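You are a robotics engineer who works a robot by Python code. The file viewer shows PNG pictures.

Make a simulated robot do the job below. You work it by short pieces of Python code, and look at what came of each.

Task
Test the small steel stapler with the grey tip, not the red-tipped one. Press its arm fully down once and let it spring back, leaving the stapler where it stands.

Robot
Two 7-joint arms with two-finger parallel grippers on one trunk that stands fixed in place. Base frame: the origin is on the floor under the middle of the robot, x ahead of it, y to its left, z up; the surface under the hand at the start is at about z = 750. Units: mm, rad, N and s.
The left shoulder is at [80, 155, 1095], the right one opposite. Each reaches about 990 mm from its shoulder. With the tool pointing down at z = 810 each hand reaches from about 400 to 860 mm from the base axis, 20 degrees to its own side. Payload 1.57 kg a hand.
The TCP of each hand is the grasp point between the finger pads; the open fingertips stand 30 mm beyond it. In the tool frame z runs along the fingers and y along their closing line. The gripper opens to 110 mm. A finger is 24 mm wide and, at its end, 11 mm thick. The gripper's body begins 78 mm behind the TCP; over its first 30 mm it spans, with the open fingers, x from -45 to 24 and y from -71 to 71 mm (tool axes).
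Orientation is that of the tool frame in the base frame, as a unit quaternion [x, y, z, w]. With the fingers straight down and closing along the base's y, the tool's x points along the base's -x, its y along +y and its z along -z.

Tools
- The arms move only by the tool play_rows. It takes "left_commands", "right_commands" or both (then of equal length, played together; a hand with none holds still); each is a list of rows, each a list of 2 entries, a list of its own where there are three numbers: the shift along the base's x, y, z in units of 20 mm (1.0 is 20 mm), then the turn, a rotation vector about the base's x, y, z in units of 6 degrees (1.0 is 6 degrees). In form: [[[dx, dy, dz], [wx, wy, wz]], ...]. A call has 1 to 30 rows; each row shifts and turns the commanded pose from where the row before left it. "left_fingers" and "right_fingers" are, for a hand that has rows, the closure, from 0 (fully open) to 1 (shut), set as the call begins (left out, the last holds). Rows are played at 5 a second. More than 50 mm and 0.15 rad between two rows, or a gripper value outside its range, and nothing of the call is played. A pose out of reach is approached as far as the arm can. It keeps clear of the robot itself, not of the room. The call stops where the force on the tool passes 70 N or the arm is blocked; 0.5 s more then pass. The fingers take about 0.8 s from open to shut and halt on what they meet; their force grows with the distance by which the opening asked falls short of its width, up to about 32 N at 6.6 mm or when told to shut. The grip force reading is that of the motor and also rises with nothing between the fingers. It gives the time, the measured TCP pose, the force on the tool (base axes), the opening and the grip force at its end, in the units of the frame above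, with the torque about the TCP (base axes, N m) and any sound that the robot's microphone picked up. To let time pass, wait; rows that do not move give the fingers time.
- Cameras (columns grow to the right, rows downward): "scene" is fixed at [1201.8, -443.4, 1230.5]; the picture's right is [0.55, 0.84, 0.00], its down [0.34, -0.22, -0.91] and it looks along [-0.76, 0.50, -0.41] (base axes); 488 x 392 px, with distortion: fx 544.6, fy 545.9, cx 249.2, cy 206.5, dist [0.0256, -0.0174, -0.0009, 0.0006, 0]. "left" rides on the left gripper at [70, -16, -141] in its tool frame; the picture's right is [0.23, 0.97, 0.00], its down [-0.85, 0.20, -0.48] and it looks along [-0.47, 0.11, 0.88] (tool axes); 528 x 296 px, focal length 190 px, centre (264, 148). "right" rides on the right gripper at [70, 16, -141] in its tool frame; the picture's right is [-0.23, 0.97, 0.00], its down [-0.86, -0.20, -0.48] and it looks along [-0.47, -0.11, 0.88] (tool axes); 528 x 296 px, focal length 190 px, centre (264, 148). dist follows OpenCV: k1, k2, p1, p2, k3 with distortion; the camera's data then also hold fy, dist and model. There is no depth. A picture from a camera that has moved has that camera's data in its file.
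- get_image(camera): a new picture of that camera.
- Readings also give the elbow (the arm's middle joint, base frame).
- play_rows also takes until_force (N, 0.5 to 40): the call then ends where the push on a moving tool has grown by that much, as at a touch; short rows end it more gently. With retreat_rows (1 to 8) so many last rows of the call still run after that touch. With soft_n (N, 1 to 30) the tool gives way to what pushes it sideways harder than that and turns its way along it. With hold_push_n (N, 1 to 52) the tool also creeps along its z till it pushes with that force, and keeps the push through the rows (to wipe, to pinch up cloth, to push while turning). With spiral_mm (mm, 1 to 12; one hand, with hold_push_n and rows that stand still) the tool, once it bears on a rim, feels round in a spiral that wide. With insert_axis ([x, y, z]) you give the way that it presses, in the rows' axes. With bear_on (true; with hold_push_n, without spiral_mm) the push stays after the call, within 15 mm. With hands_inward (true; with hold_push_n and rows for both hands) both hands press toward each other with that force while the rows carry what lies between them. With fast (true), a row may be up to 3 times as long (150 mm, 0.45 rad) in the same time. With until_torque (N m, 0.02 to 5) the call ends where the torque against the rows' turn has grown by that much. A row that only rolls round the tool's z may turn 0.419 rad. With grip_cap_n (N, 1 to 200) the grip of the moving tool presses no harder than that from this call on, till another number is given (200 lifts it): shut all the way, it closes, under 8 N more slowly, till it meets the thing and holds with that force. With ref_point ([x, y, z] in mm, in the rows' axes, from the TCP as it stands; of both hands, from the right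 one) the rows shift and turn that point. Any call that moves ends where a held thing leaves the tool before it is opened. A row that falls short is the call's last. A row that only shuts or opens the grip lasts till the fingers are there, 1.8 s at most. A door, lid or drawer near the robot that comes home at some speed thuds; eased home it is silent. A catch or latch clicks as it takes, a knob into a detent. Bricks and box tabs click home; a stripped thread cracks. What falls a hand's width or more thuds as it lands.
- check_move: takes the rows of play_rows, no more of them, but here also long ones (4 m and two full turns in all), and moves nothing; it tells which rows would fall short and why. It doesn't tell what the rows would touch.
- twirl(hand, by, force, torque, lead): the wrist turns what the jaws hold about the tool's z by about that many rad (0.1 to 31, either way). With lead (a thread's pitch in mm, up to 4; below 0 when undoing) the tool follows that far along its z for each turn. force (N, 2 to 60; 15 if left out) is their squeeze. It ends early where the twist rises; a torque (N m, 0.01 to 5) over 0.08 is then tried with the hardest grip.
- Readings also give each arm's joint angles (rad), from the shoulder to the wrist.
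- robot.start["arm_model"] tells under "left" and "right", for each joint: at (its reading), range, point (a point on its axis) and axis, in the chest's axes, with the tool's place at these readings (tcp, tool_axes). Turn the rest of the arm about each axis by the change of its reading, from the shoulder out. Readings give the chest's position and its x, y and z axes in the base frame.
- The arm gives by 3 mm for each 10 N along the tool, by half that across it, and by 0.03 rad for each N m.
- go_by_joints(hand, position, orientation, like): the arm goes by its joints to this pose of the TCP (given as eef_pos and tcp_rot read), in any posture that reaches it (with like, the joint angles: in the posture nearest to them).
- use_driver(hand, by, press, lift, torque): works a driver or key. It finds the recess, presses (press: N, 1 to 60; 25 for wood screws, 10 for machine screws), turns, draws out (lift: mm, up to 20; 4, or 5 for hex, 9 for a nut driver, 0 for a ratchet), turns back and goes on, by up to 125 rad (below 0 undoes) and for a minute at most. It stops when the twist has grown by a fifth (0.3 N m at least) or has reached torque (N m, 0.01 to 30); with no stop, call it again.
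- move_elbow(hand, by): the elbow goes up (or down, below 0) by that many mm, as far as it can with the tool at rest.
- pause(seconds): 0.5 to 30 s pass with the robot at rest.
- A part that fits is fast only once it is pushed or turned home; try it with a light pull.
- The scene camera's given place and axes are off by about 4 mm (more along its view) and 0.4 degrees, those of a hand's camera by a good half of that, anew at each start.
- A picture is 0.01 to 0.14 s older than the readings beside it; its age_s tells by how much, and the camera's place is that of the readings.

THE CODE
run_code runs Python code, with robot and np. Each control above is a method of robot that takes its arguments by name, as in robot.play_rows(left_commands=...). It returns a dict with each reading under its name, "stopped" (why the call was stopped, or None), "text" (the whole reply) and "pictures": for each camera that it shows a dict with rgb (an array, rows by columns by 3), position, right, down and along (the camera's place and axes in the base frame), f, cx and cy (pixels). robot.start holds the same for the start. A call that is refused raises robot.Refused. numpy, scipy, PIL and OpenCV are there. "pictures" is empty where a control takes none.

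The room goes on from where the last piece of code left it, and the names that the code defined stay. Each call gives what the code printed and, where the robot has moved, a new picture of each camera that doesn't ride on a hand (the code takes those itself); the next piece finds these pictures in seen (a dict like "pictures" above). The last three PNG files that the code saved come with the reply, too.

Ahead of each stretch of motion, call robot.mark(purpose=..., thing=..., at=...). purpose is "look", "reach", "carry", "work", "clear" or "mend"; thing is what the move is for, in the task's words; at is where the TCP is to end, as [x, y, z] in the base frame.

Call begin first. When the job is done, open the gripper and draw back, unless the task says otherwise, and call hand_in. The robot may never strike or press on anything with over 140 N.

Request:
begin()

```text
The code runs in /workdir/runs/start0.
t: 0.0
left_eef_pos: [587.8, 212.9, 1069.8]
left_tcp_rot: [0.0, 1.0, 0.0, -0.001]
left_wrist_force: [0.5, -0.7, 1.1]
left_wrist_torque: [-0.01, 0.01, 0.01]
left_finger_gap: 110.0
left_gripper_force: 0.1
left_joint angles: [-0.045, 0.372, -0.113, 1.681, -0.134, 1.082, 0.002]
left_elbow: [257.4, 206.5, 1440.4]
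right_eef_pos: [591.4, -237.6, 1041.7]
right_tcp_rot: [-0.001, 1.0, 0.0, -0.001]
right_wrist_force: [0.4, -1.0, -0.7]
right_wrist_torque: [-0.01, 0.01, -0.02]
right_finger_gap: 110.3
right_gripper_force: 0.0
right_joint angles: [0.058, 0.41, -0.054, 1.691, -0.161, 1.028, -0.024]
right_elbow: [271.7, -224.0, 1431.7]
chest position: [82.9, -0.5, 1094.3]
chest axes: [[1.0, -0.0002, -0.0033], [0.0002, 1.0, 0.0001], [0.0033, -0.0001, 1.0]]
at 0 s; pictures: scene
```

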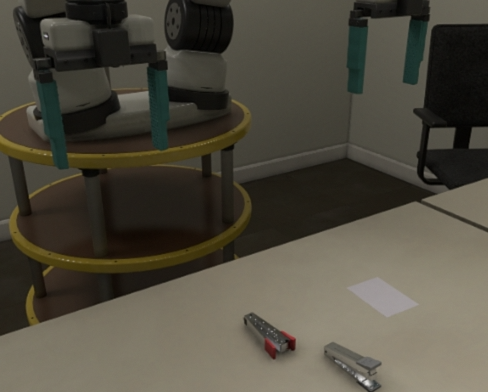

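```python
from PIL import Image
import cv2
print(robot.start.keys())
P={}
for c in ['scene','left','right']:
    r=robot.get_image(camera=c)
    print(r['text'])
    p=r['pictures'][c]
    P[c]=p
    print({k:v for k,v in p.items() if k!='rgb'})
im=Image.fromarray(P['scene']['rgb']).crop((220,270,420,392)).resize((1400,854),Image.BICUBIC); im.save('s.png')
for c in ['left','right']:
    Image.fromarray(P[c]['rgb']).resize((1584,888),Image.BICUBIC).save(c+'.png')
```

```text
dict_keys(['stopped', 'text', 't', 'left_eef_pos', 'left_tcp_rot', 'left_wrist_force', 'left_wrist_torque', 'left_finger_gap', 'left_gripper_force', 'left_joint angles', 'left_elbow', 'right_eef_pos', 'right_tcp_rot', 'right_wrist_force', 'right_wrist_torque', 'right_finger_gap', 'right_gripper_force', 'right_joint angles', 'right_elbow', 'chest position', 'chest axes', 'pictures', 'arm_model'])
taken
{'position': array([1201.8, -443.4, 1230.5]), 'right': array([0.5471, 0.8371, 0.    ]), 'down': array([ 0.3406, -0.2226, -0.9135]), 'along': array([-0.7647,  0.4998, -0.4068]), 'f': 544.6, 'cx': 249.2, 'cy': 206.5, 'fy': 545.9, 'dist': array([ 0.0256, -0.0174, -0.0009,  0.0006,  0.    ]), 'model': 'radial', 'age_s': 0.079}
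taken
{'position': array([ 518.8,  194.7, 1211.2]), 'right': array([-2.259e-01,  9.741e-01,  7.000e-04]), 'down': array([0.8558, 0.1981, 0.478 ]), 'along': array([ 0.4655,  0.1085, -0.8783]), 'f': 190.5, 'cx': 264.0, 'cy': 148.0, 'age_s': 0.039}
taken
{'position': array([ 521.1, -219.3, 1179.4]), 'right': array([ 0.2281,  0.9736, -0.0012]), 'down': array([ 0.8553, -0.1998,  0.478 ]), 'along': array([ 0.4652, -0.11  , -0.8784]), 'f': 190.5, 'cx': 264.0, 'cy': 148.0, 'age_s': 0.022}
at 0 s; pictures: s.png, left.png, right.png
```

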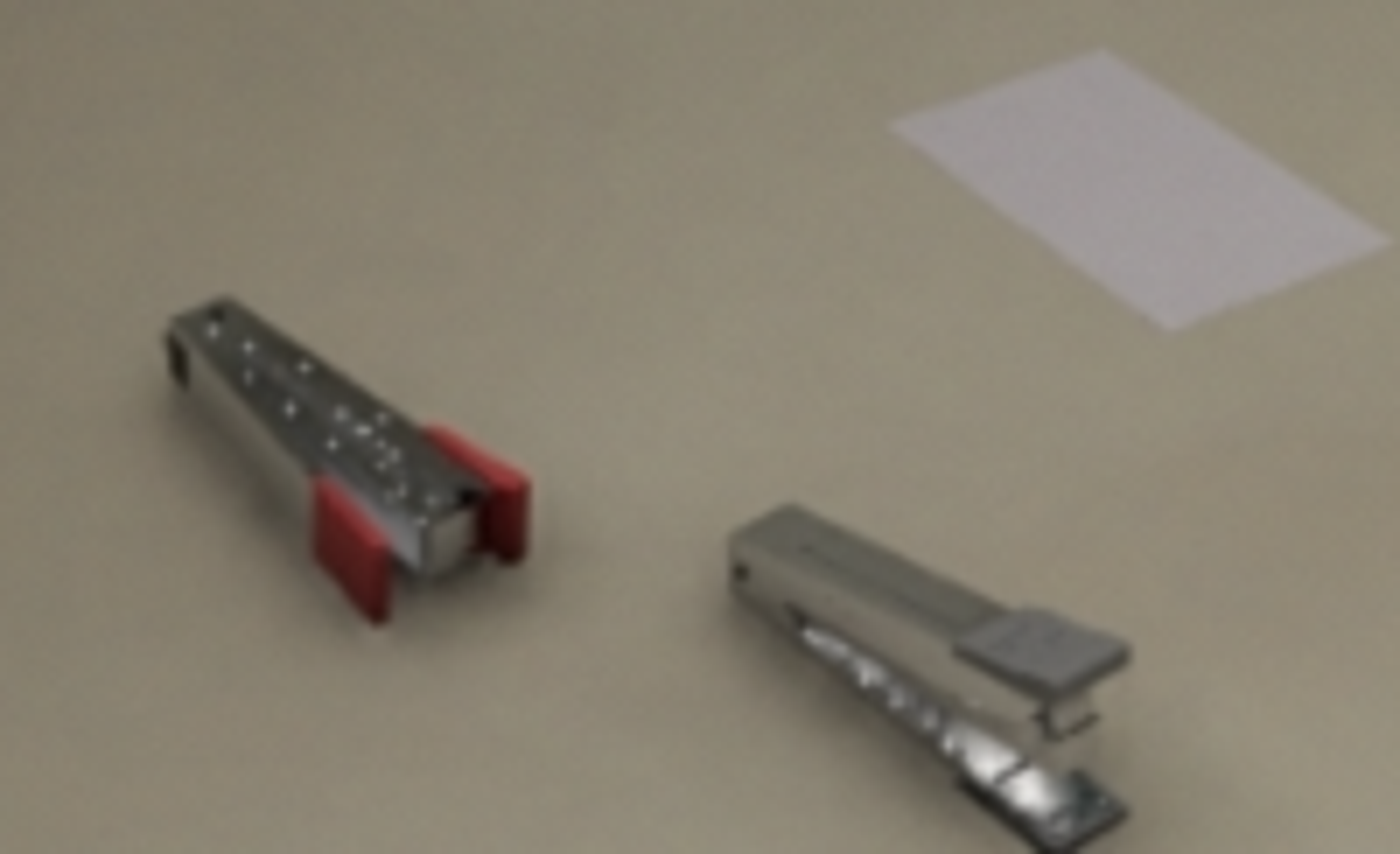

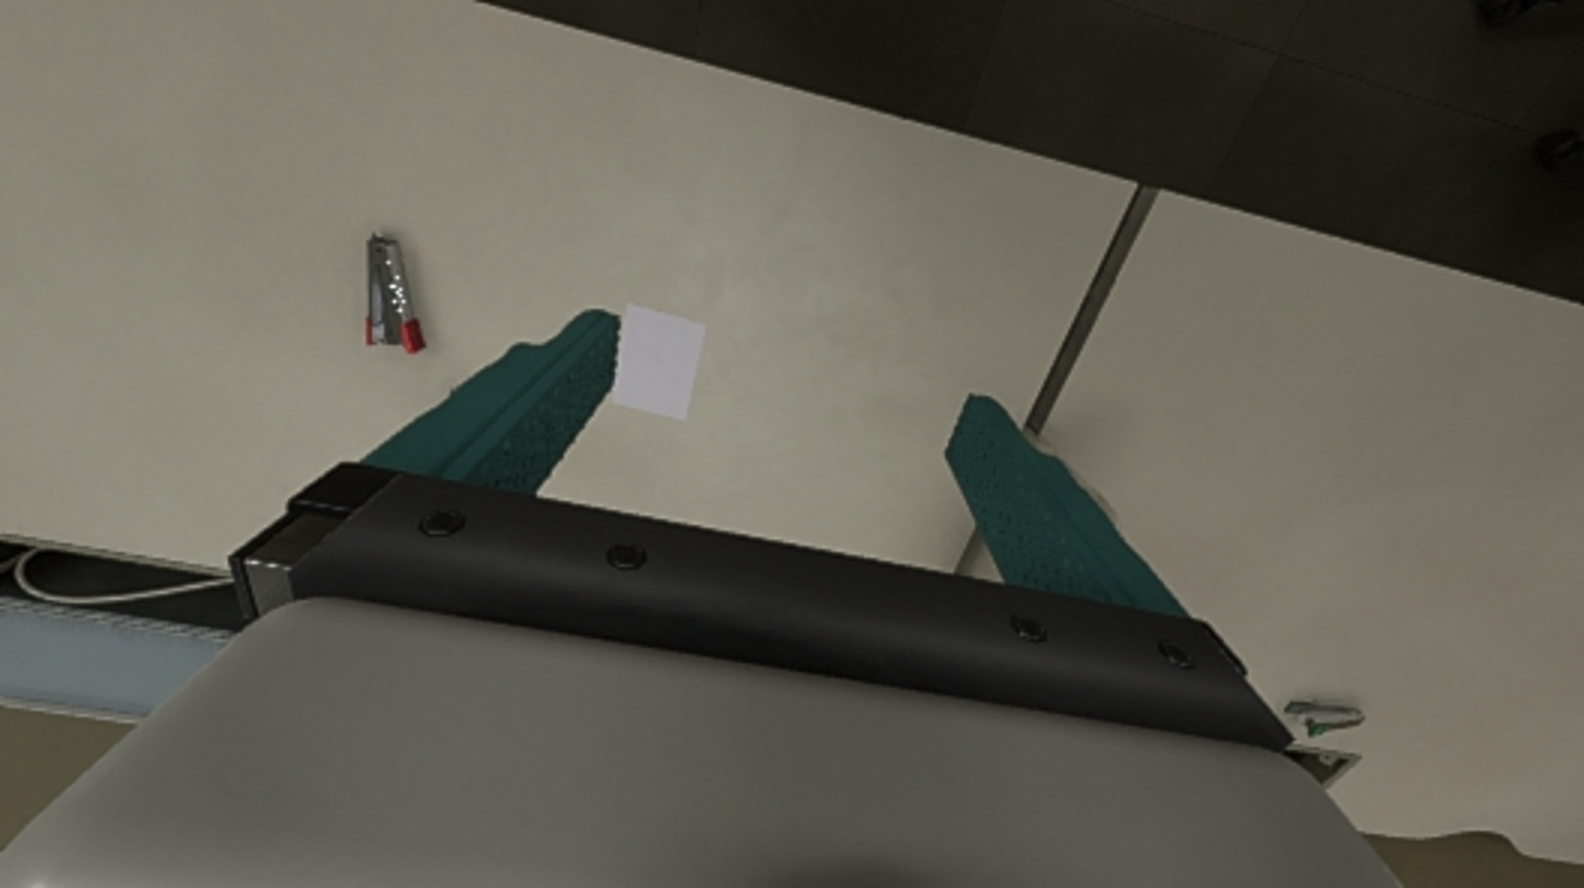

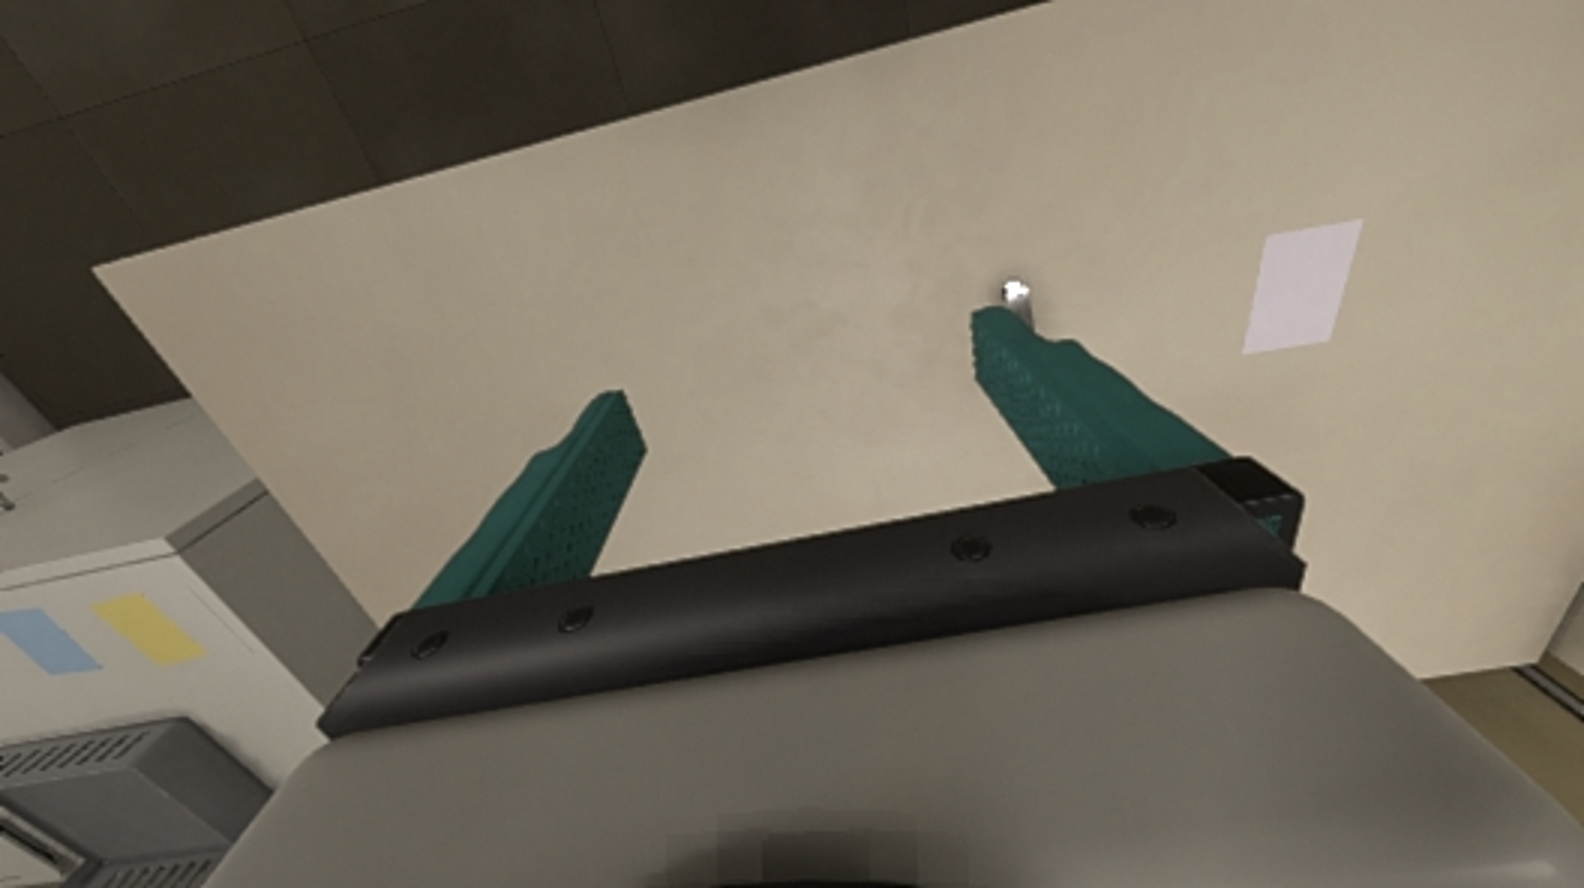

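```python
def ray(p,u,v):
    if 'dist' in p:
        K=np.array([[p['f'],0,p['cx']],[0,p['fy'],p['cy']],[0,0,1]])
        x,y=cv2.undistortPoints(np.array([[[u,v]]],float),K,np.array(p['dist'])).ravel()
    else:
        x,y=(u-p['cx'])/p['f'],(v-p['cy'])/p['f']
    d=p['along']+x*p['right']+y*p['down']
    return np.array(p['position']),d/np.linalg.norm(d)
def onz(p,u,v,z):
    o,d=ray(p,u,v); return o+d*(z-o[2])/d[2]
def tri(rs):
    A=np.zeros((3,3));b=np.zeros(3)
    for o,d in rs:
        M=np.eye(3)-np.outer(d,d);A+=M;b+=M@o
    X=np.linalg.solve(A,b)
    return X,[np.linalg.norm(np.cross(X-o,d)) for o,d in rs]
def proj(p,X):
    v=np.array(X,float)-p['position']; c=np.array([v@p['right'],v@p['down'],v@p['along']])
    if 'dist' in p:
        K=np.array([[p['f'],0,p['cx']],[0,p['fy'],p['cy']],[0,0,1]])
        return cv2.projectPoints(c.reshape(1,1,3),np.zeros(3),np.zeros(3),K,np.array(p['dist']))[0].ravel()
    return np.array([p['cx']+p['f']*c[0]/c[2],p['cy']+p['f']*c[1]/c[2]])
S=lambda u,v:(220+(u+.5)/7-.5,270+(v+.5)/7-.5)
H=lambda u,v:((u+.5)/3-.5,(v+.5)/3-.5)
sc=[(888,125),(1102,47),(1395,240),(1172,333)]
lf=[(627,303),(706,324),(686,420),(611,402)]
rt=[(1267,236),(1363,219),(1330,341),(1242,354)]
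for a,b,c in zip(sc,lf,rt):
    print(tri([ray(P['scene'],*S(*a)),ray(P['left'],*H(*b)),ray(P['right'],*H(*c))]), onz(P['scene'],*S(*a),750),onz(P['left'],*H(*b),750),onz(P['right'],*H(*c),750))
for q in [(735,595),(960,785),(1055,858),(1128,815),(1080,772)]:
    print(q,onz(P['scene'],*S(*q),752))
for z in (780,790,800):
  for q in [(955,650),(1035,608),(1132,648),(1058,692)]:
    print(z,q,onz(P['scene'],*S(*q),z))
# average scene frames
ims=[robot.get_image(camera='scene')['pictures']['scene']['rgb'].astype(float) for i in range(8)]
avg0=np.mean(ims,0)
Image.fromarray(np.clip(avg0*1.3,0,255).astype(np.uint8)).crop((310,330,400,392)).resize((1440,992),Image.LANCZOS).save('s.png')
```

```text
(array([661.96523432,  93.20049502, 755.58784903]), [np.float64(2.3040329740793712), np.float64(2.2825624576395844), np.float64(3.727390237383788)]) [655.15462972 102.66237418 750.        ] [666.08300896  91.26468501 750.        ] [660.24067157  94.56955612 750.        ]
(array([665.0678506 , 157.26657393, 755.79257601]), [np.float64(3.0896225428303876), np.float64(1.868912155885575), np.float64(4.012651162509404)]) [657.36084196 169.29563767 750.        ] [668.84187606 156.22127208 750.        ] [663.53617901 158.43862898 750.        ]
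(array([755.59843117, 153.95555045, 754.63042727]), [np.float64(3.203374303631544), np.float64(2.0678725452088993), np.float64(4.070483145432359)]) [750.9244266  164.36581058 750.        ] [760.00893517 152.37018827 750.        ] [753.8504224  154.41984235 750.        ]
(array([752.28407946,  88.65955045, 754.53551425]), [np.float64(3.3214300098517495), np.float64(3.0430999463730513), np.float64(4.669330592450951)]) [748.79094198  97.55572294 750.        ] [757.37101958  85.45430517 750.        ] [749.50293018  89.32749501 750.        ]
(735, 595) [765.18974292 -37.37343751 752.        ]
(960, 785) [826.80031695 -37.44929345 752.        ]
(1055, 858) [849.18009879 -36.22339009 752.        ]
(1128, 815) [848.5300452 -17.7977764 752.       ]
(1080, 772) [836.05985224 -17.0501541  752.        ]
780 (955, 650) [823.23086581 -38.22649515 780.        ]
780 (1035, 608) [822.72531468 -18.3612477  780.        ]
780 (1132, 648) [839.82958068 -11.64612127 780.        ]
780 (1058, 692) [841.01834905 -30.81849656 780.        ]
790 (955, 650) [831.63417623 -47.22035763 790.        ]
790 (1035, 608) [831.13984709 -27.79607017 790.        ]
790 (1132, 648) [847.86444015 -21.23000315 790.        ]
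790 (1058, 692) [849.02682077 -39.97679853 790.        ]
800 (955, 650) [840.03748664 -56.21422011 800.        ]
800 (1035, 608) [839.55437951 -37.23089264 800.        ]
800 (1132, 648) [855.89929963 -30.81388503 800.        ]
800 (1058, 692) [857.03529249 -49.13510049 800.        ]
at 0 s; pictures: s.png
```

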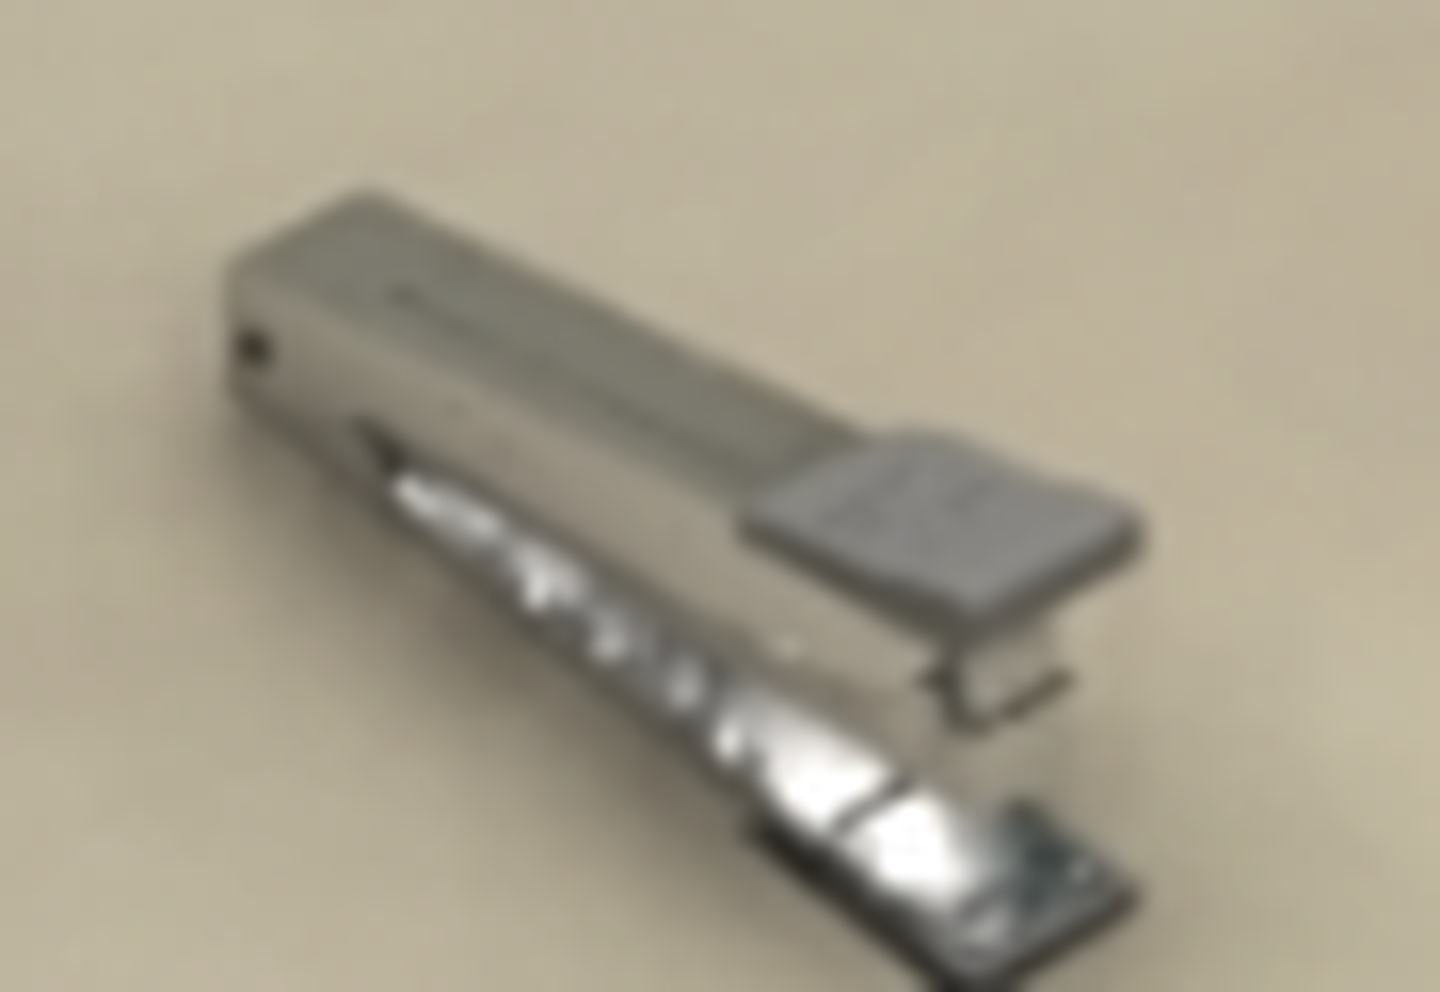

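```python
from scipy.spatial.transform import Rotation as R
st=robot.start
p0=np.array(st['right_eef_pos']);R0=R.from_quat(st['right_tcp_rot'])
Rd=R.from_quat([0,1,0,0])
def row(dp,dR):
    return [list(map(float,np.array(dp)/20)),list(map(float,dR.as_rotvec()/np.radians(6)))]
for t in (0,5,10,15,20,25):
    Rt=R.from_euler('y',-t,degrees=True)*Rd
    z=Rt.apply([0,0,1])
    hov=np.array([843,-33,840])-30*z
    rows=[row(hov-p0,Rt*R0.inv()),row([0,0,-50],R.identity()),row([0,0,-35],R.identity())]
    r=robot.check_move(right_commands=rows)
    print(t,hov,r['text'])
print(st['arm_model']['right'])
```

```text
0 [843. -33. 870.] right hand would fall short: row 1, 2, 3 (row 1: the arm is stretched; short by 38.0 mm and 0.0 rad; no clear posture reaches the last pose from here; it does with the tool turned by [0.367, -0.367, 0.0] rad about the base axes)
5 [840.38532772 -33.         869.88584094] right hand would fall short: row 1, 2, 3 (row 1: the arm is stretched; short by 6.0 mm and 0.0 rad; no clear posture reaches the last pose from here; it does with the tool turned by [0.367, -0.367, 0.035] rad about the base axes)
10 [837.79055467 -33.         869.54423259] every row is in reach
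15 [835.23542865 -33.         868.97777479] every row is in reach
20 [832.7393957  -33.         868.19077862] every row is in reach
25 [830.32145215 -33.         867.18923361] every row is in reach
{'at': [0.05829, 0.40945, -0.05376, 1.6914, -0.16092, 1.02713, -0.02496], 'range': [[-2.25147, 2.25147], [-1.46608, 2.05949], [-2.56563, 2.56563], [0.03491, 2.56563], [-2.86234, 2.86234], [-2.00713, 2.00713], [-3.00197, 3.00197]], 'point': [[-3.1, -131.0, -147.7], [-3.6, -154.9, 0.4], [42.8, -174.8, 106.7], [186.2, -222.8, 339.0], [301.1, -231.9, 314.7], [504.2, -237.0, 193.5], [504.6, -237.1, 123.5]], 'axis': [[0.0033, 0.1592, -0.9872], [0.0578, 0.9856, 0.1592], [0.3944, -0.169, 0.9033], [0.1069, 0.9847, 0.1376], [0.8586, -0.0217, -0.5121], [0.0252, 0.9997, 0.0], [0.006, -0.0002, -1.0]], 'slides': [False, False, False, False, False, False, False], 'tcp': [505.6, -237.1, -49.4], 'tool_axes': [[-1.0, 0.0003, -0.006], [0.0003, 1.0, -0.0002], [0.006, -0.0002, -1.0]]}
at 0 s; pictures: scene
```

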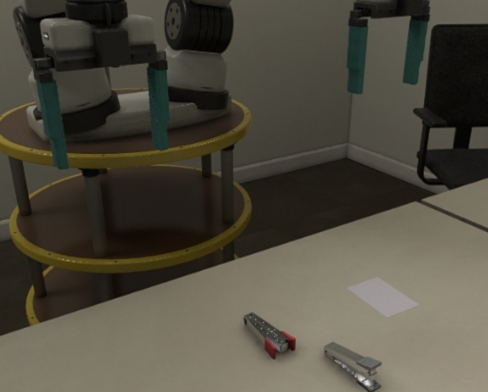

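```python
def path(p0,R0,p1,R1,n):
    s=np.linspace(0,1,n+1); s=0.5*s+0.5*(3*s**2-2*s**3)
    rv=(R1*R0.inv()).as_rotvec()
    return [row((p1-p0)*d,R.from_rotvec(rv*d)) for d in np.diff(s)]
Rt=R.from_euler('y',-15,degrees=True)*Rd
zt=Rt.apply([0,0,1])
hov=np.array([846,-33,828.])-30*zt
rows=path(p0,R0,hov,Rt,13)
print(robot.check_move(right_commands=rows)['text'])
robot.mark(purpose='reach',thing='grey-tipped stapler',at=[float(x) for x in hov])
r=robot.play_rows(right_commands=rows,right_fingers=1.0)
print(r['text'])
def grab(c,n=6):
    ps=[robot.get_image(camera=c)['pictures'][c] for i in range(n)]
    p=dict(ps[-1]);p['rgb']=np.mean([q['rgb'].astype(float) for q in ps],0);return p
def show(p,box,k,name,g=1.3):
    im=Image.fromarray(np.clip(p['rgb']*g,0,255).astype(np.uint8)).crop(box)
    im.resize((im.width*k,im.height*k),Image.LANCZOS).save(name)
h1=grab('right');s1=grab('scene')
print({k:v for k,v in h1.items() if k!='rgb'})
show(h1,(0,0,528,296),3,'right.png',1.1);show(s1,(290,262,430,392),8,'s.png')
```

```text
every row is in reach
t: 3.8
left_eef_pos: [587.7, 213.1, 1069.4]
left_tcp_rot: [0.0, 1.0, 0.0, -0.001]
left_wrist_force: [0.0, 0.1, -0.9]
left_wrist_torque: [-0.03, 0.0, 0.01]
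left_finger_gap: 110.0
left_gripper_force: 0.1
left_joint angles: [-0.045, 0.37, -0.113, 1.682, -0.134, 1.082, 0.002]
left_elbow: [259.8, 204.0, 1445.3]
right_eef_pos: [838.8, -34.0, 857.3]
right_tcp_rot: [0.002, 0.991, 0.001, 0.131]
right_wrist_force: [1.0, -0.1, -0.7]
right_wrist_torque: [0.01, -0.01, 0.01]
right_finger_gap: 0.1
right_gripper_force: 24.7
right_joint angles: [-0.195, 1.182, -0.063, 0.888, -0.187, 0.843, 0.271]
right_elbow: [451.3, -103.5, 1216.5]
right joints allow a turn about the tool's z of: [3.142, -3.491]
chest position: [84.5, 1.5, 1095.3]
chest axes: [[1.0, 0.0, -0.0039], [0.0, 1.0, -0.0005], [0.0039, 0.0005, 1.0]]
{'position': array([731.7, -15.6, 974.9]), 'right': array([0.2243, 0.9724, 0.0633]), 'down': array([ 0.7006, -0.2061,  0.6832]), 'along': array([ 0.6774, -0.1089, -0.7275]), 'f': 190.5, 'cx': 264.0, 'cy': 148.0, 'age_s': 0.046}
at 4 s; pictures: scene, right.png, s.png
```

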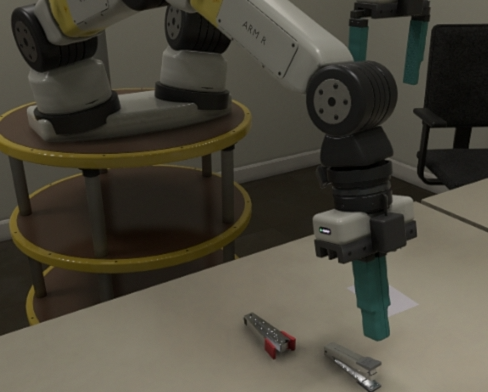

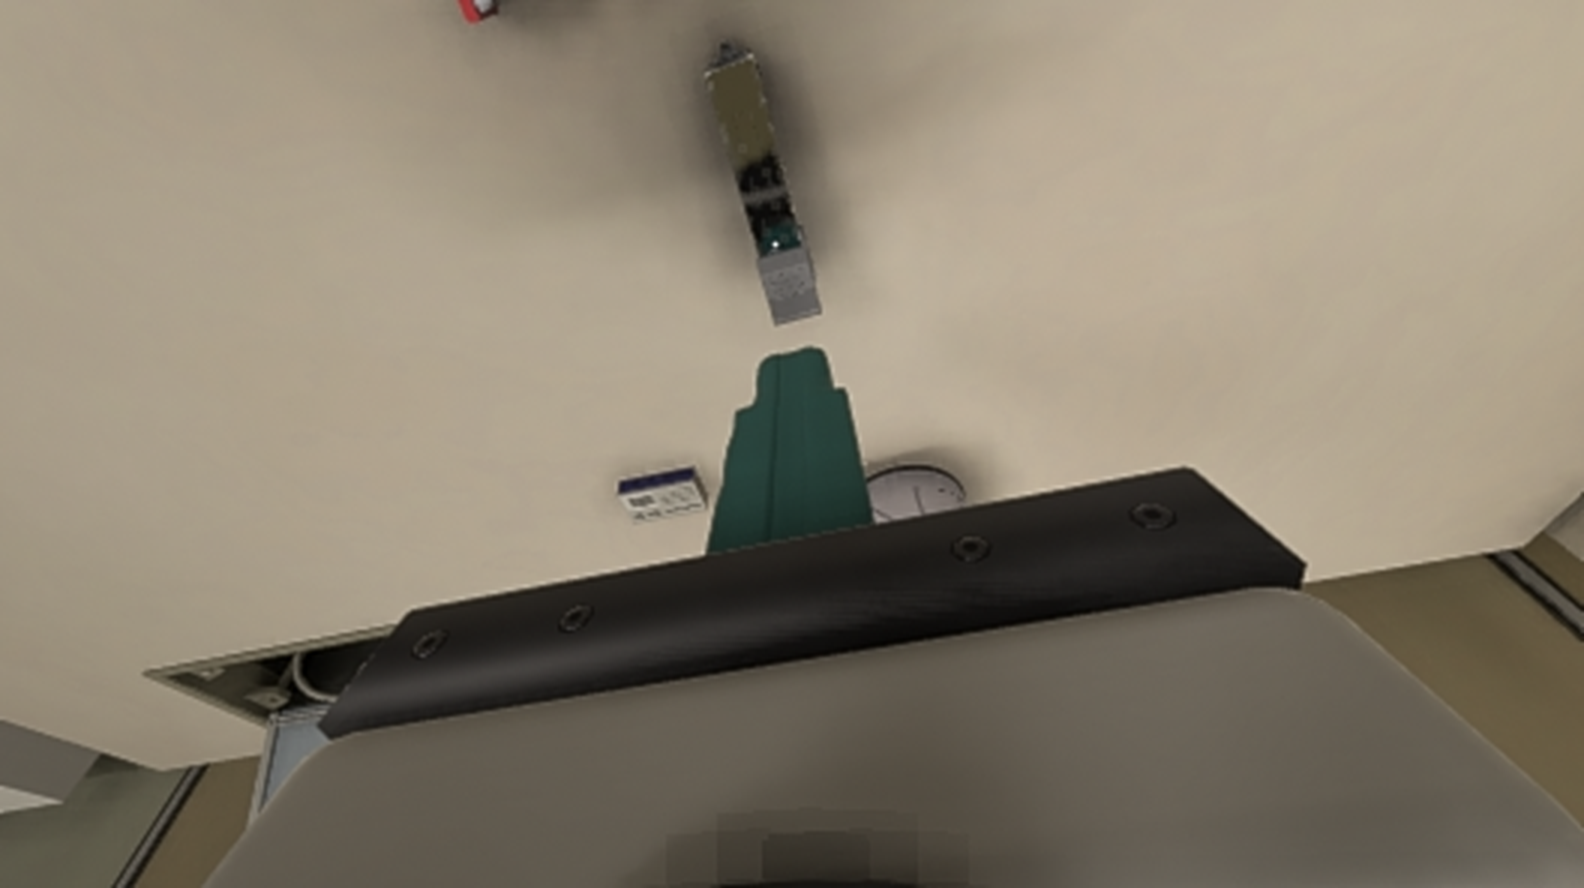

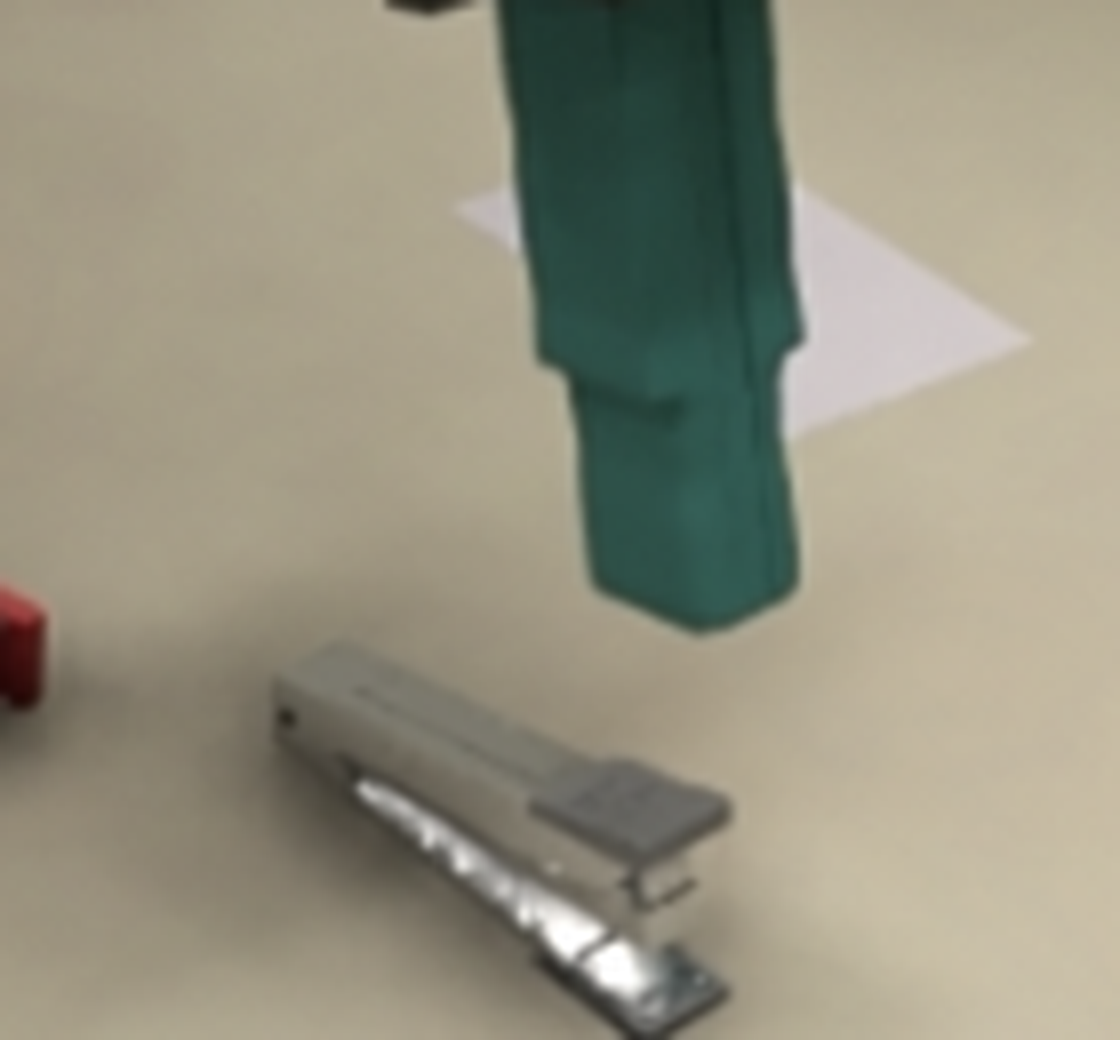

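```python
show(h1,(220,0,300,140),9,'right.png',1.3)
S2=lambda u,v:(290+(u+.5)/8-.5,262+(v+.5)/8-.5)
pad_s=[(530,798),(620,757),(732,802),(645,847)]
pad_h=[(757,259),(806,247),(821,314),(775,325)]
for a,b in zip(pad_s,pad_h):
    print(tri([ray(s1,*S2(*a)),ray(h1,*H(*b))]))
print('hinge top')
for a,b in zip([(275,680),(345,642)],[(705,73),(753,54)]):
    print(tri([ray(s1,*S2(*a)),ray(h1,*H(*b))]))
pc=np.array(r['right_eef_pos']);Rc=R.from_quat(r['right_tcp_rot'])
for x,y in [(12,-11),(12,11),(-12,-11),(-12,11),(12,0)]:
    X=pc+Rc.apply([x,y,30])
    print((x,y),X,(proj(s1,X)-[290,262]+.5)*8,(proj(h1,X)+.5)*3)
```

```text
(array([821.01431463, -36.60386232, 779.4141178 ]), [np.float64(0.1606664507707467), np.float64(0.16066645077089797)])
(array([821.39076061, -18.31960604, 779.33419043]), [np.float64(0.5209638111684816), np.float64(0.5209638111685252)])
(array([844.62746201, -18.32915235, 786.81341484]), [np.float64(0.33932700157607565), np.float64(0.33932700157619605)])
(array([844.64946511, -36.26745147, 786.60702803]), [np.float64(0.12468170827524235), np.float64(0.12468170827515977)])
hinge top
(array([764.51074274, -38.10833293, 765.02506877]), [np.float64(0.5445039574604655), np.float64(0.5445039574604117)])
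(array([763.36657869, -22.12272478, 765.2817429 ]), [np.float64(0.31608058950526396), np.float64(0.3160805895053787)])
(12, -11) [834.96676758 -44.90536674 825.18490533] [578.07593124 623.04228269] [747.00839678 370.48691311]
(12, 11) [835.04827295 -22.90558691 825.24007888] [686.25078733 572.63746353] [814.50359337 355.37306003]
(-12, -11) [858.1422267  -45.00686717 831.42091305] [695.9021011  673.57041244] [765.94623007 435.50728775]
(-12, 11) [858.22373207 -23.00708734 831.47608659] [805.59984886 620.69056216] [829.72621093 422.08931919]
(12, 0) [835.00752026 -33.90547682 825.21249211] [632.60850939 597.62709436] [780.53389555 362.97972018]
at 4 s; pictures: right.png
```

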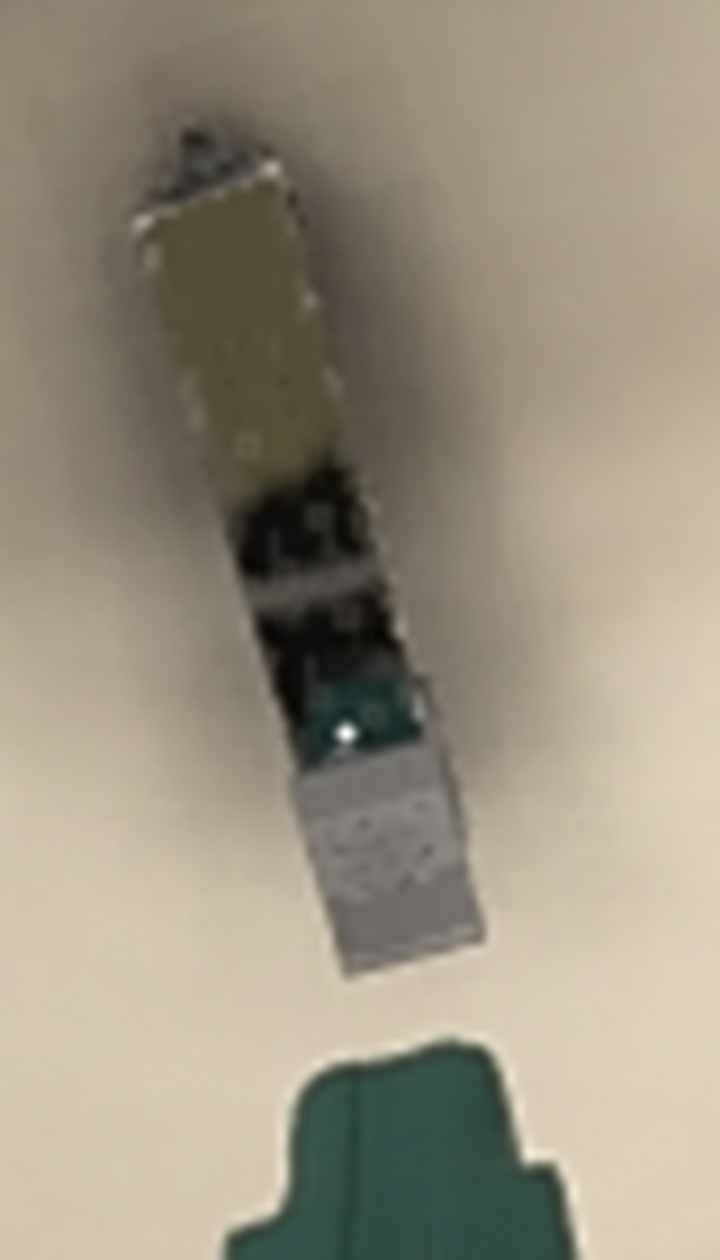

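```python
print('tip corner',tri([ray(s1,*S2(590,592)),ray(h1,*H(759,357))]))
for a,b in zip(pad_s+[(275,680),(345,642)],pad_h+[(705,73),(753,54)]):
    print(tri([ray(s1,*S2(a[0]-2,a[1]+30)),ray(h1,*H(b[0]-8,b[1]+8))]))
for q in [(275,742),(535,962),(645,1045),(730,995)]:
    print(q,onz(s1,*S2(q[0]-2,q[1]+30),750))
```

```text
tip corner (array([831.10769183, -39.32983857, 825.88364093]), [np.float64(0.43772048086812904), np.float64(0.43772048086821375)])
(array([824.26727687, -40.25213016, 777.54323052]), [np.float64(0.4204837924439074), np.float64(0.4204837924437838)])
(array([824.60314448, -21.74689543, 777.23549124]), [np.float64(0.5925334784250829), np.float64(0.5925334784251646)])
(array([848.09279428, -22.01627957, 785.26646583]), [np.float64(0.2816959203453748), np.float64(0.2816959203454212)])
(array([848.15030957, -40.15262101, 785.26331888]), [np.float64(0.2495687608334005), np.float64(0.24956876083344928)])
(array([766.88580479, -41.14472223, 761.84631951]), [np.float64(0.07334716628092083), np.float64(0.07334716628072939)])
(array([765.6339399 , -24.87986454, 761.77051893]), [np.float64(0.14428792072149083), np.float64(0.14428792072160804)])
(275, 742) [768.16145122 -41.29675478 750.        ]
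(535, 962) [829.90975834 -41.07279389 750.        ]
(645, 1045) [852.12140945 -39.47702724 750.        ]
(730, 995) [851.53823062 -20.87251353 750.        ]
at 4 s; pictures: none, as the robot has not moved
```

```python
I=R.identity()
def brief(r):
    print(r['stopped'],r['t'],r['right_eef_pos'],r['right_tcp_rot'],r['right_wrist_force'],r['right_wrist_torque'])
    for l in r['text'].split('\n'):
        if not l.startswith(('left_','right_','chest','t:')): print('   ',l)
robot.mark(purpose='reach',thing='grey tip of the stapler arm',at=[838.5,-31,817])
r=robot.play_rows(right_commands=[row(np.array([0,3,-40])*f,I) for f in (.25,.35,.27,.13)])
brief(r)
robot.mark(purpose='work',thing='grey-tipped stapler arm',at=[841,-31,796])
r=robot.play_rows(right_commands=[row([0.4,0,-3],I)]*7)
brief(r)
h2=grab('right');s2=grab('scene')
show(h2,(200,0,330,150),7,'right.png',1.3);show(s2,(300,312,410,392),12,'s.png')
```

```text
None 4.9 [838.0, -29.8, 816.8] [0.002, 0.992, 0.001, 0.13] [-0.5, 0.4, 0.1] [-0.02, 0.03, -0.01]
    right joints allow a turn about the tool's z of: [3.142, -3.491]
None 6.6 [840.4, -28.8, 802.8] [0.002, 0.991, 0.001, 0.131] [-3.6, -0.4, 12.7] [-0.04, 0.15, -0.01]
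    right joints allow a turn about the tool's z of: [3.142, -3.491]
at 7 s; pictures: scene, right.png, s.png
```

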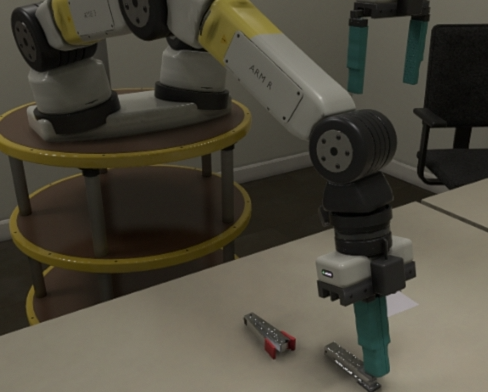

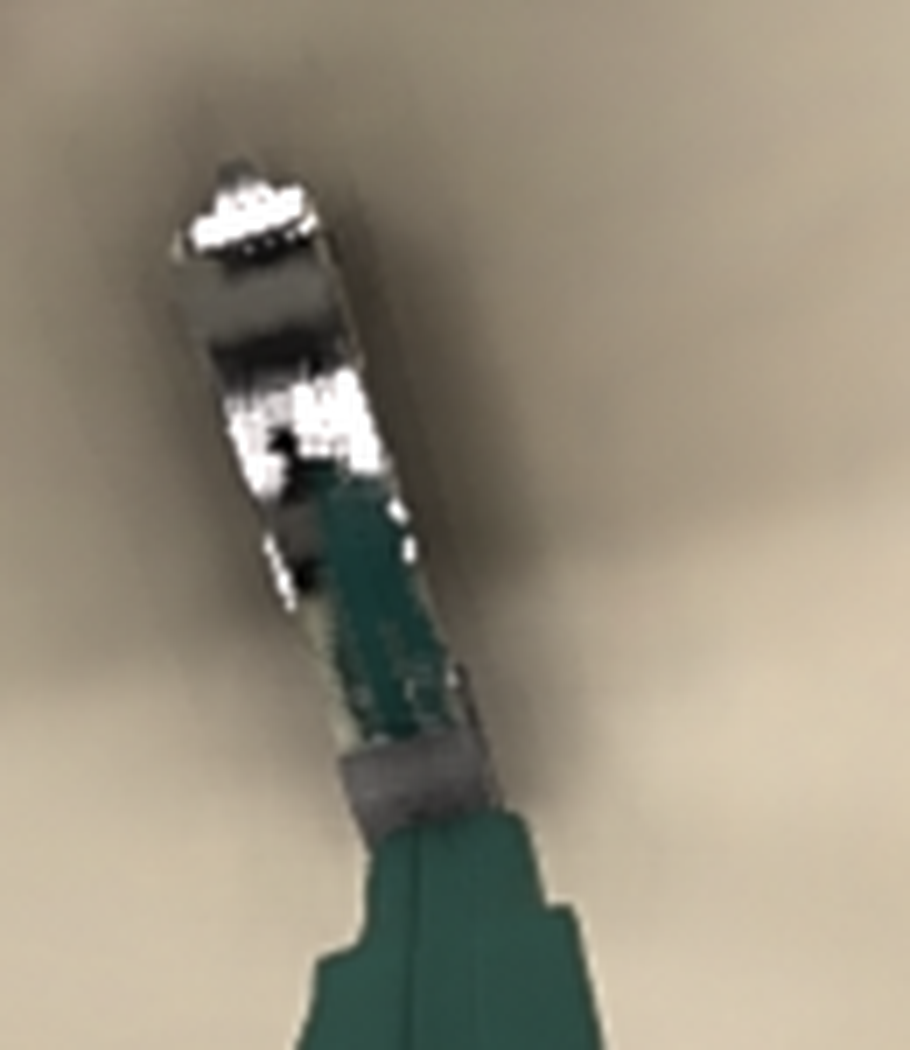

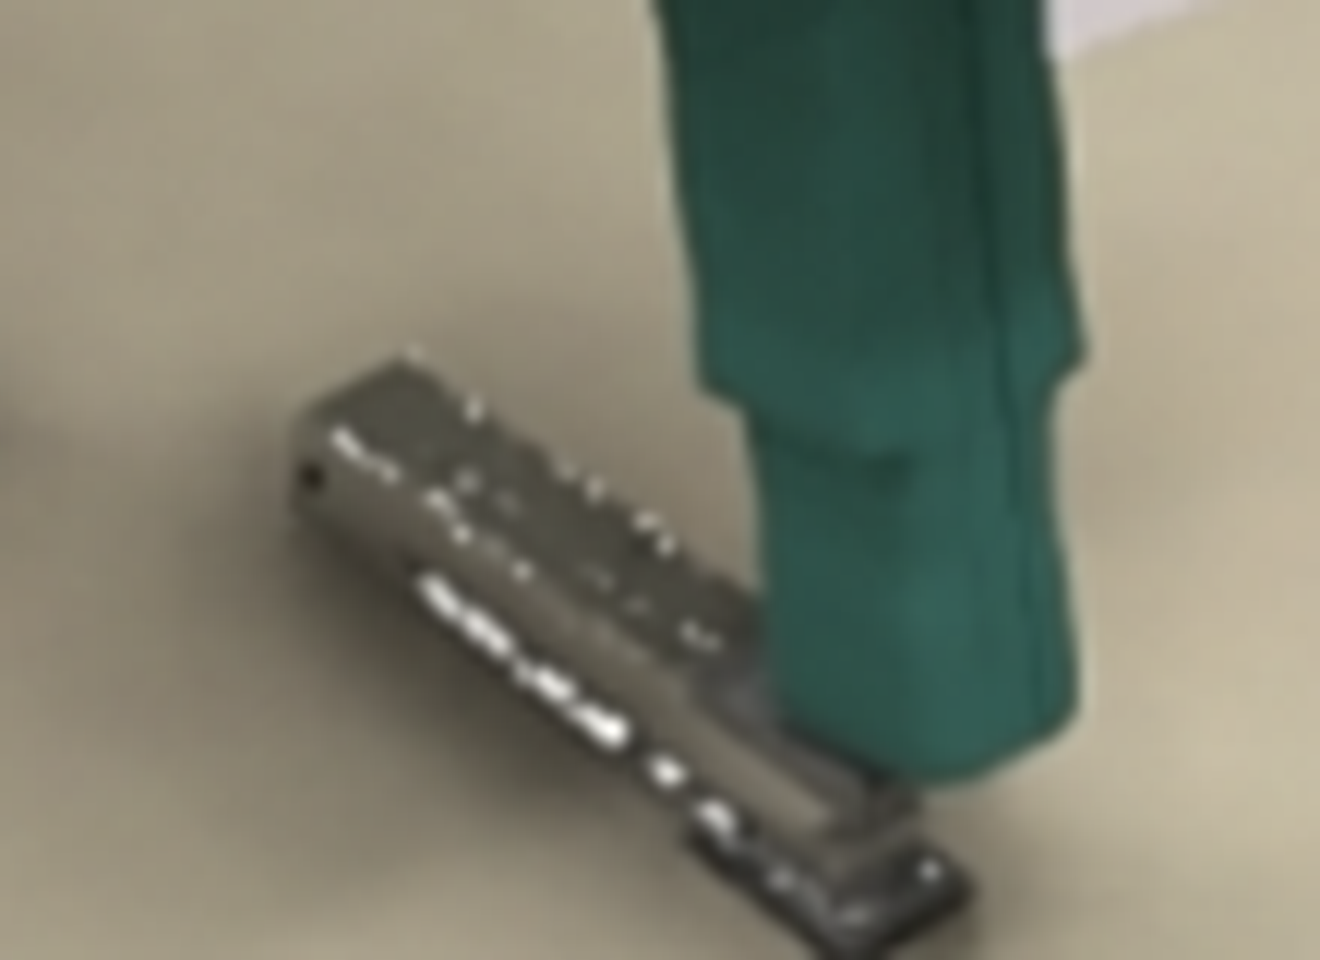

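```python
robot.mark(purpose='work',thing='grey-tipped stapler arm',at=[841.5,-30,797])
r=robot.play_rows(right_commands=[row([0.25,-0.3,-2.5],I)]*4)
brief(r)
h3=grab('right');s3=grab('scene')
show(h3,(200,0,330,150),7,'right.png',1.3);show(s3,(300,312,410,392),12,'s.png',1.6)
```

```text
None 7.6 [843.0, -29.0, 801.8] [0.002, 0.991, 0.002, 0.131] [-8.7, 0.4, 28.1] [-0.04, 0.4, -0.01]
    right joints allow a turn about the tool's z of: [3.142, -3.491]
at 8 s; pictures: scene, right.png, s.png
```

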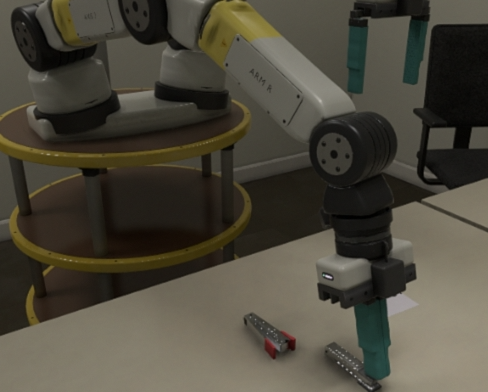

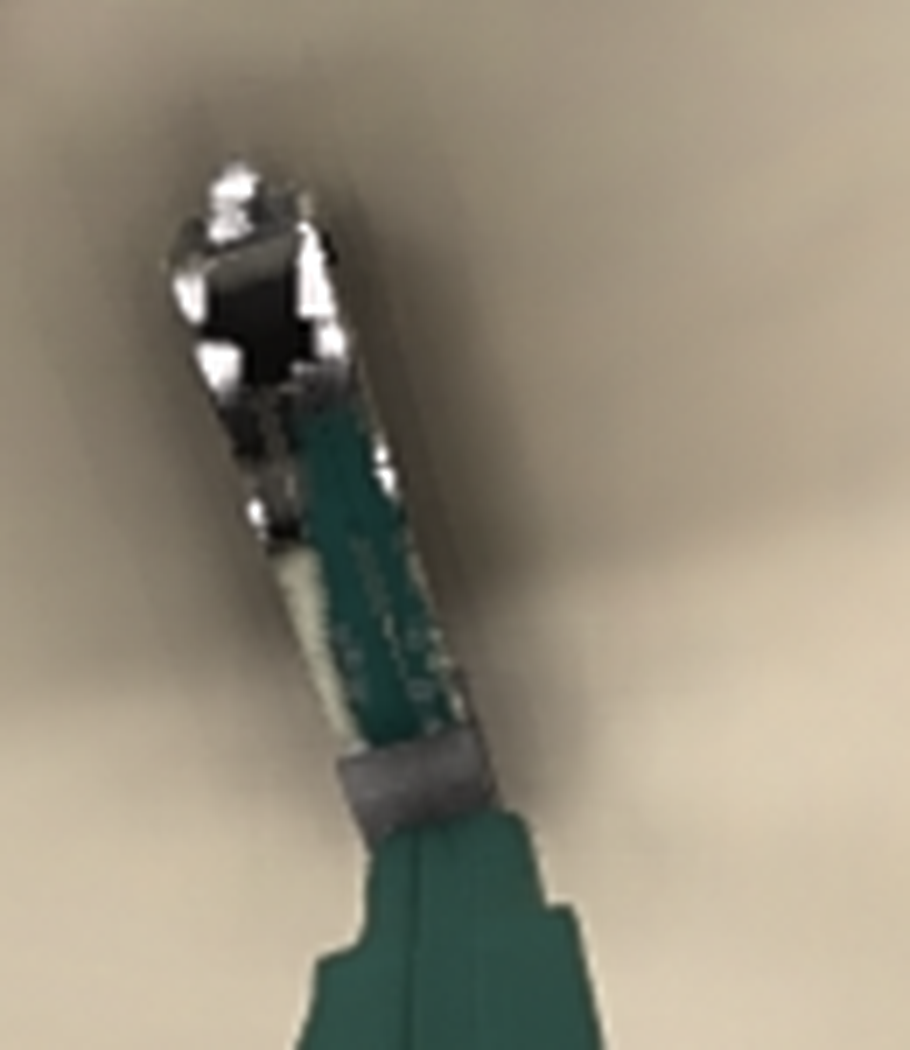

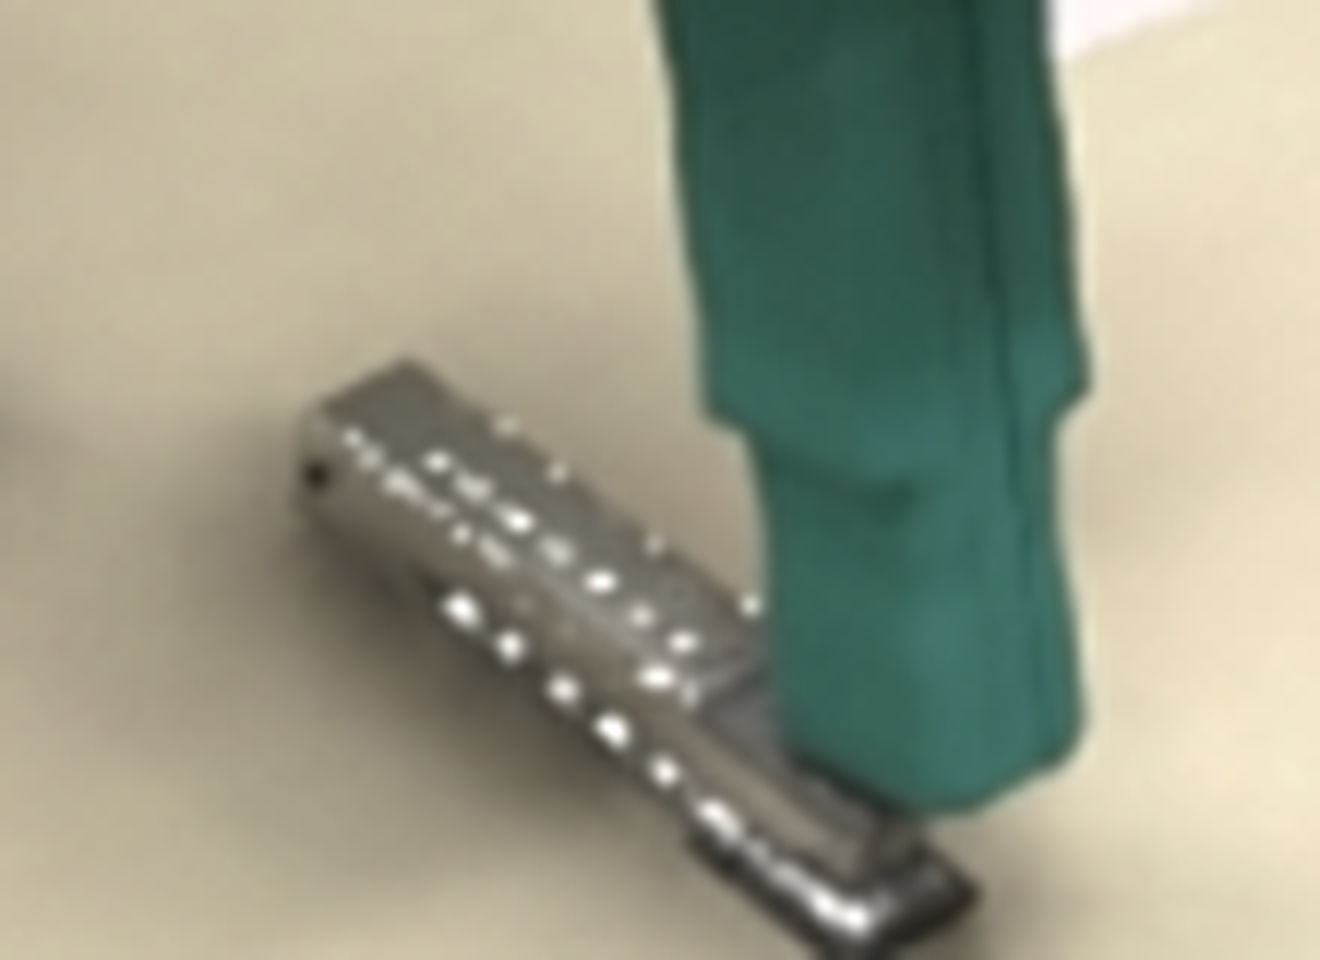

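```python
robot.mark(purpose='work',thing='grey-tipped stapler arm',at=[843,-29.5,800])
r=robot.play_rows(right_commands=[row([-0.7,0,-2.5],I)]*3)
brief(r)
h4=grab('right');s4=grab('scene')
show(h4,(200,0,330,150),7,'right.png',1.3);show(s4,(300,312,410,392),12,'s.png',1.6)
def shift(a,b,box):
    x0,y0,x1,y1=box
    A=cv2.cvtColor(a['rgb'].astype(np.float32),cv2.COLOR_RGB2GRAY)[y0:y1,x0:x1]
    B=cv2.cvtColor(b['rgb'].astype(np.float32),cv2.COLOR_RGB2GRAY)[y0:y1,x0:x1]
    W=np.eye(2,3,dtype=np.float32)
    c,W=cv2.findTransformECC(A,B,W,cv2.MOTION_TRANSLATION,(3,200,1e-6),None,1)
    return c,W[:,2]
print(shift(s2,s3,(380,335,400,382)),shift(s3,s4,(380,335,400,382)))
```

```text
None 8.7 [843.0, -30.2, 799.5] [0.003, 0.991, 0.003, 0.134] [-7.8, 0.5, 40.2] [0.0, 0.38, -0.01]
    right joints allow a turn about the tool's z of: [3.142, -3.491]
(0.9477291110727788, array([0.3262784, 2.342631 ], dtype=float32)) (0.9646404160010709, array([0.1737141, 1.4308746], dtype=float32))
at 9 s; pictures: scene, right.png, s.png
```

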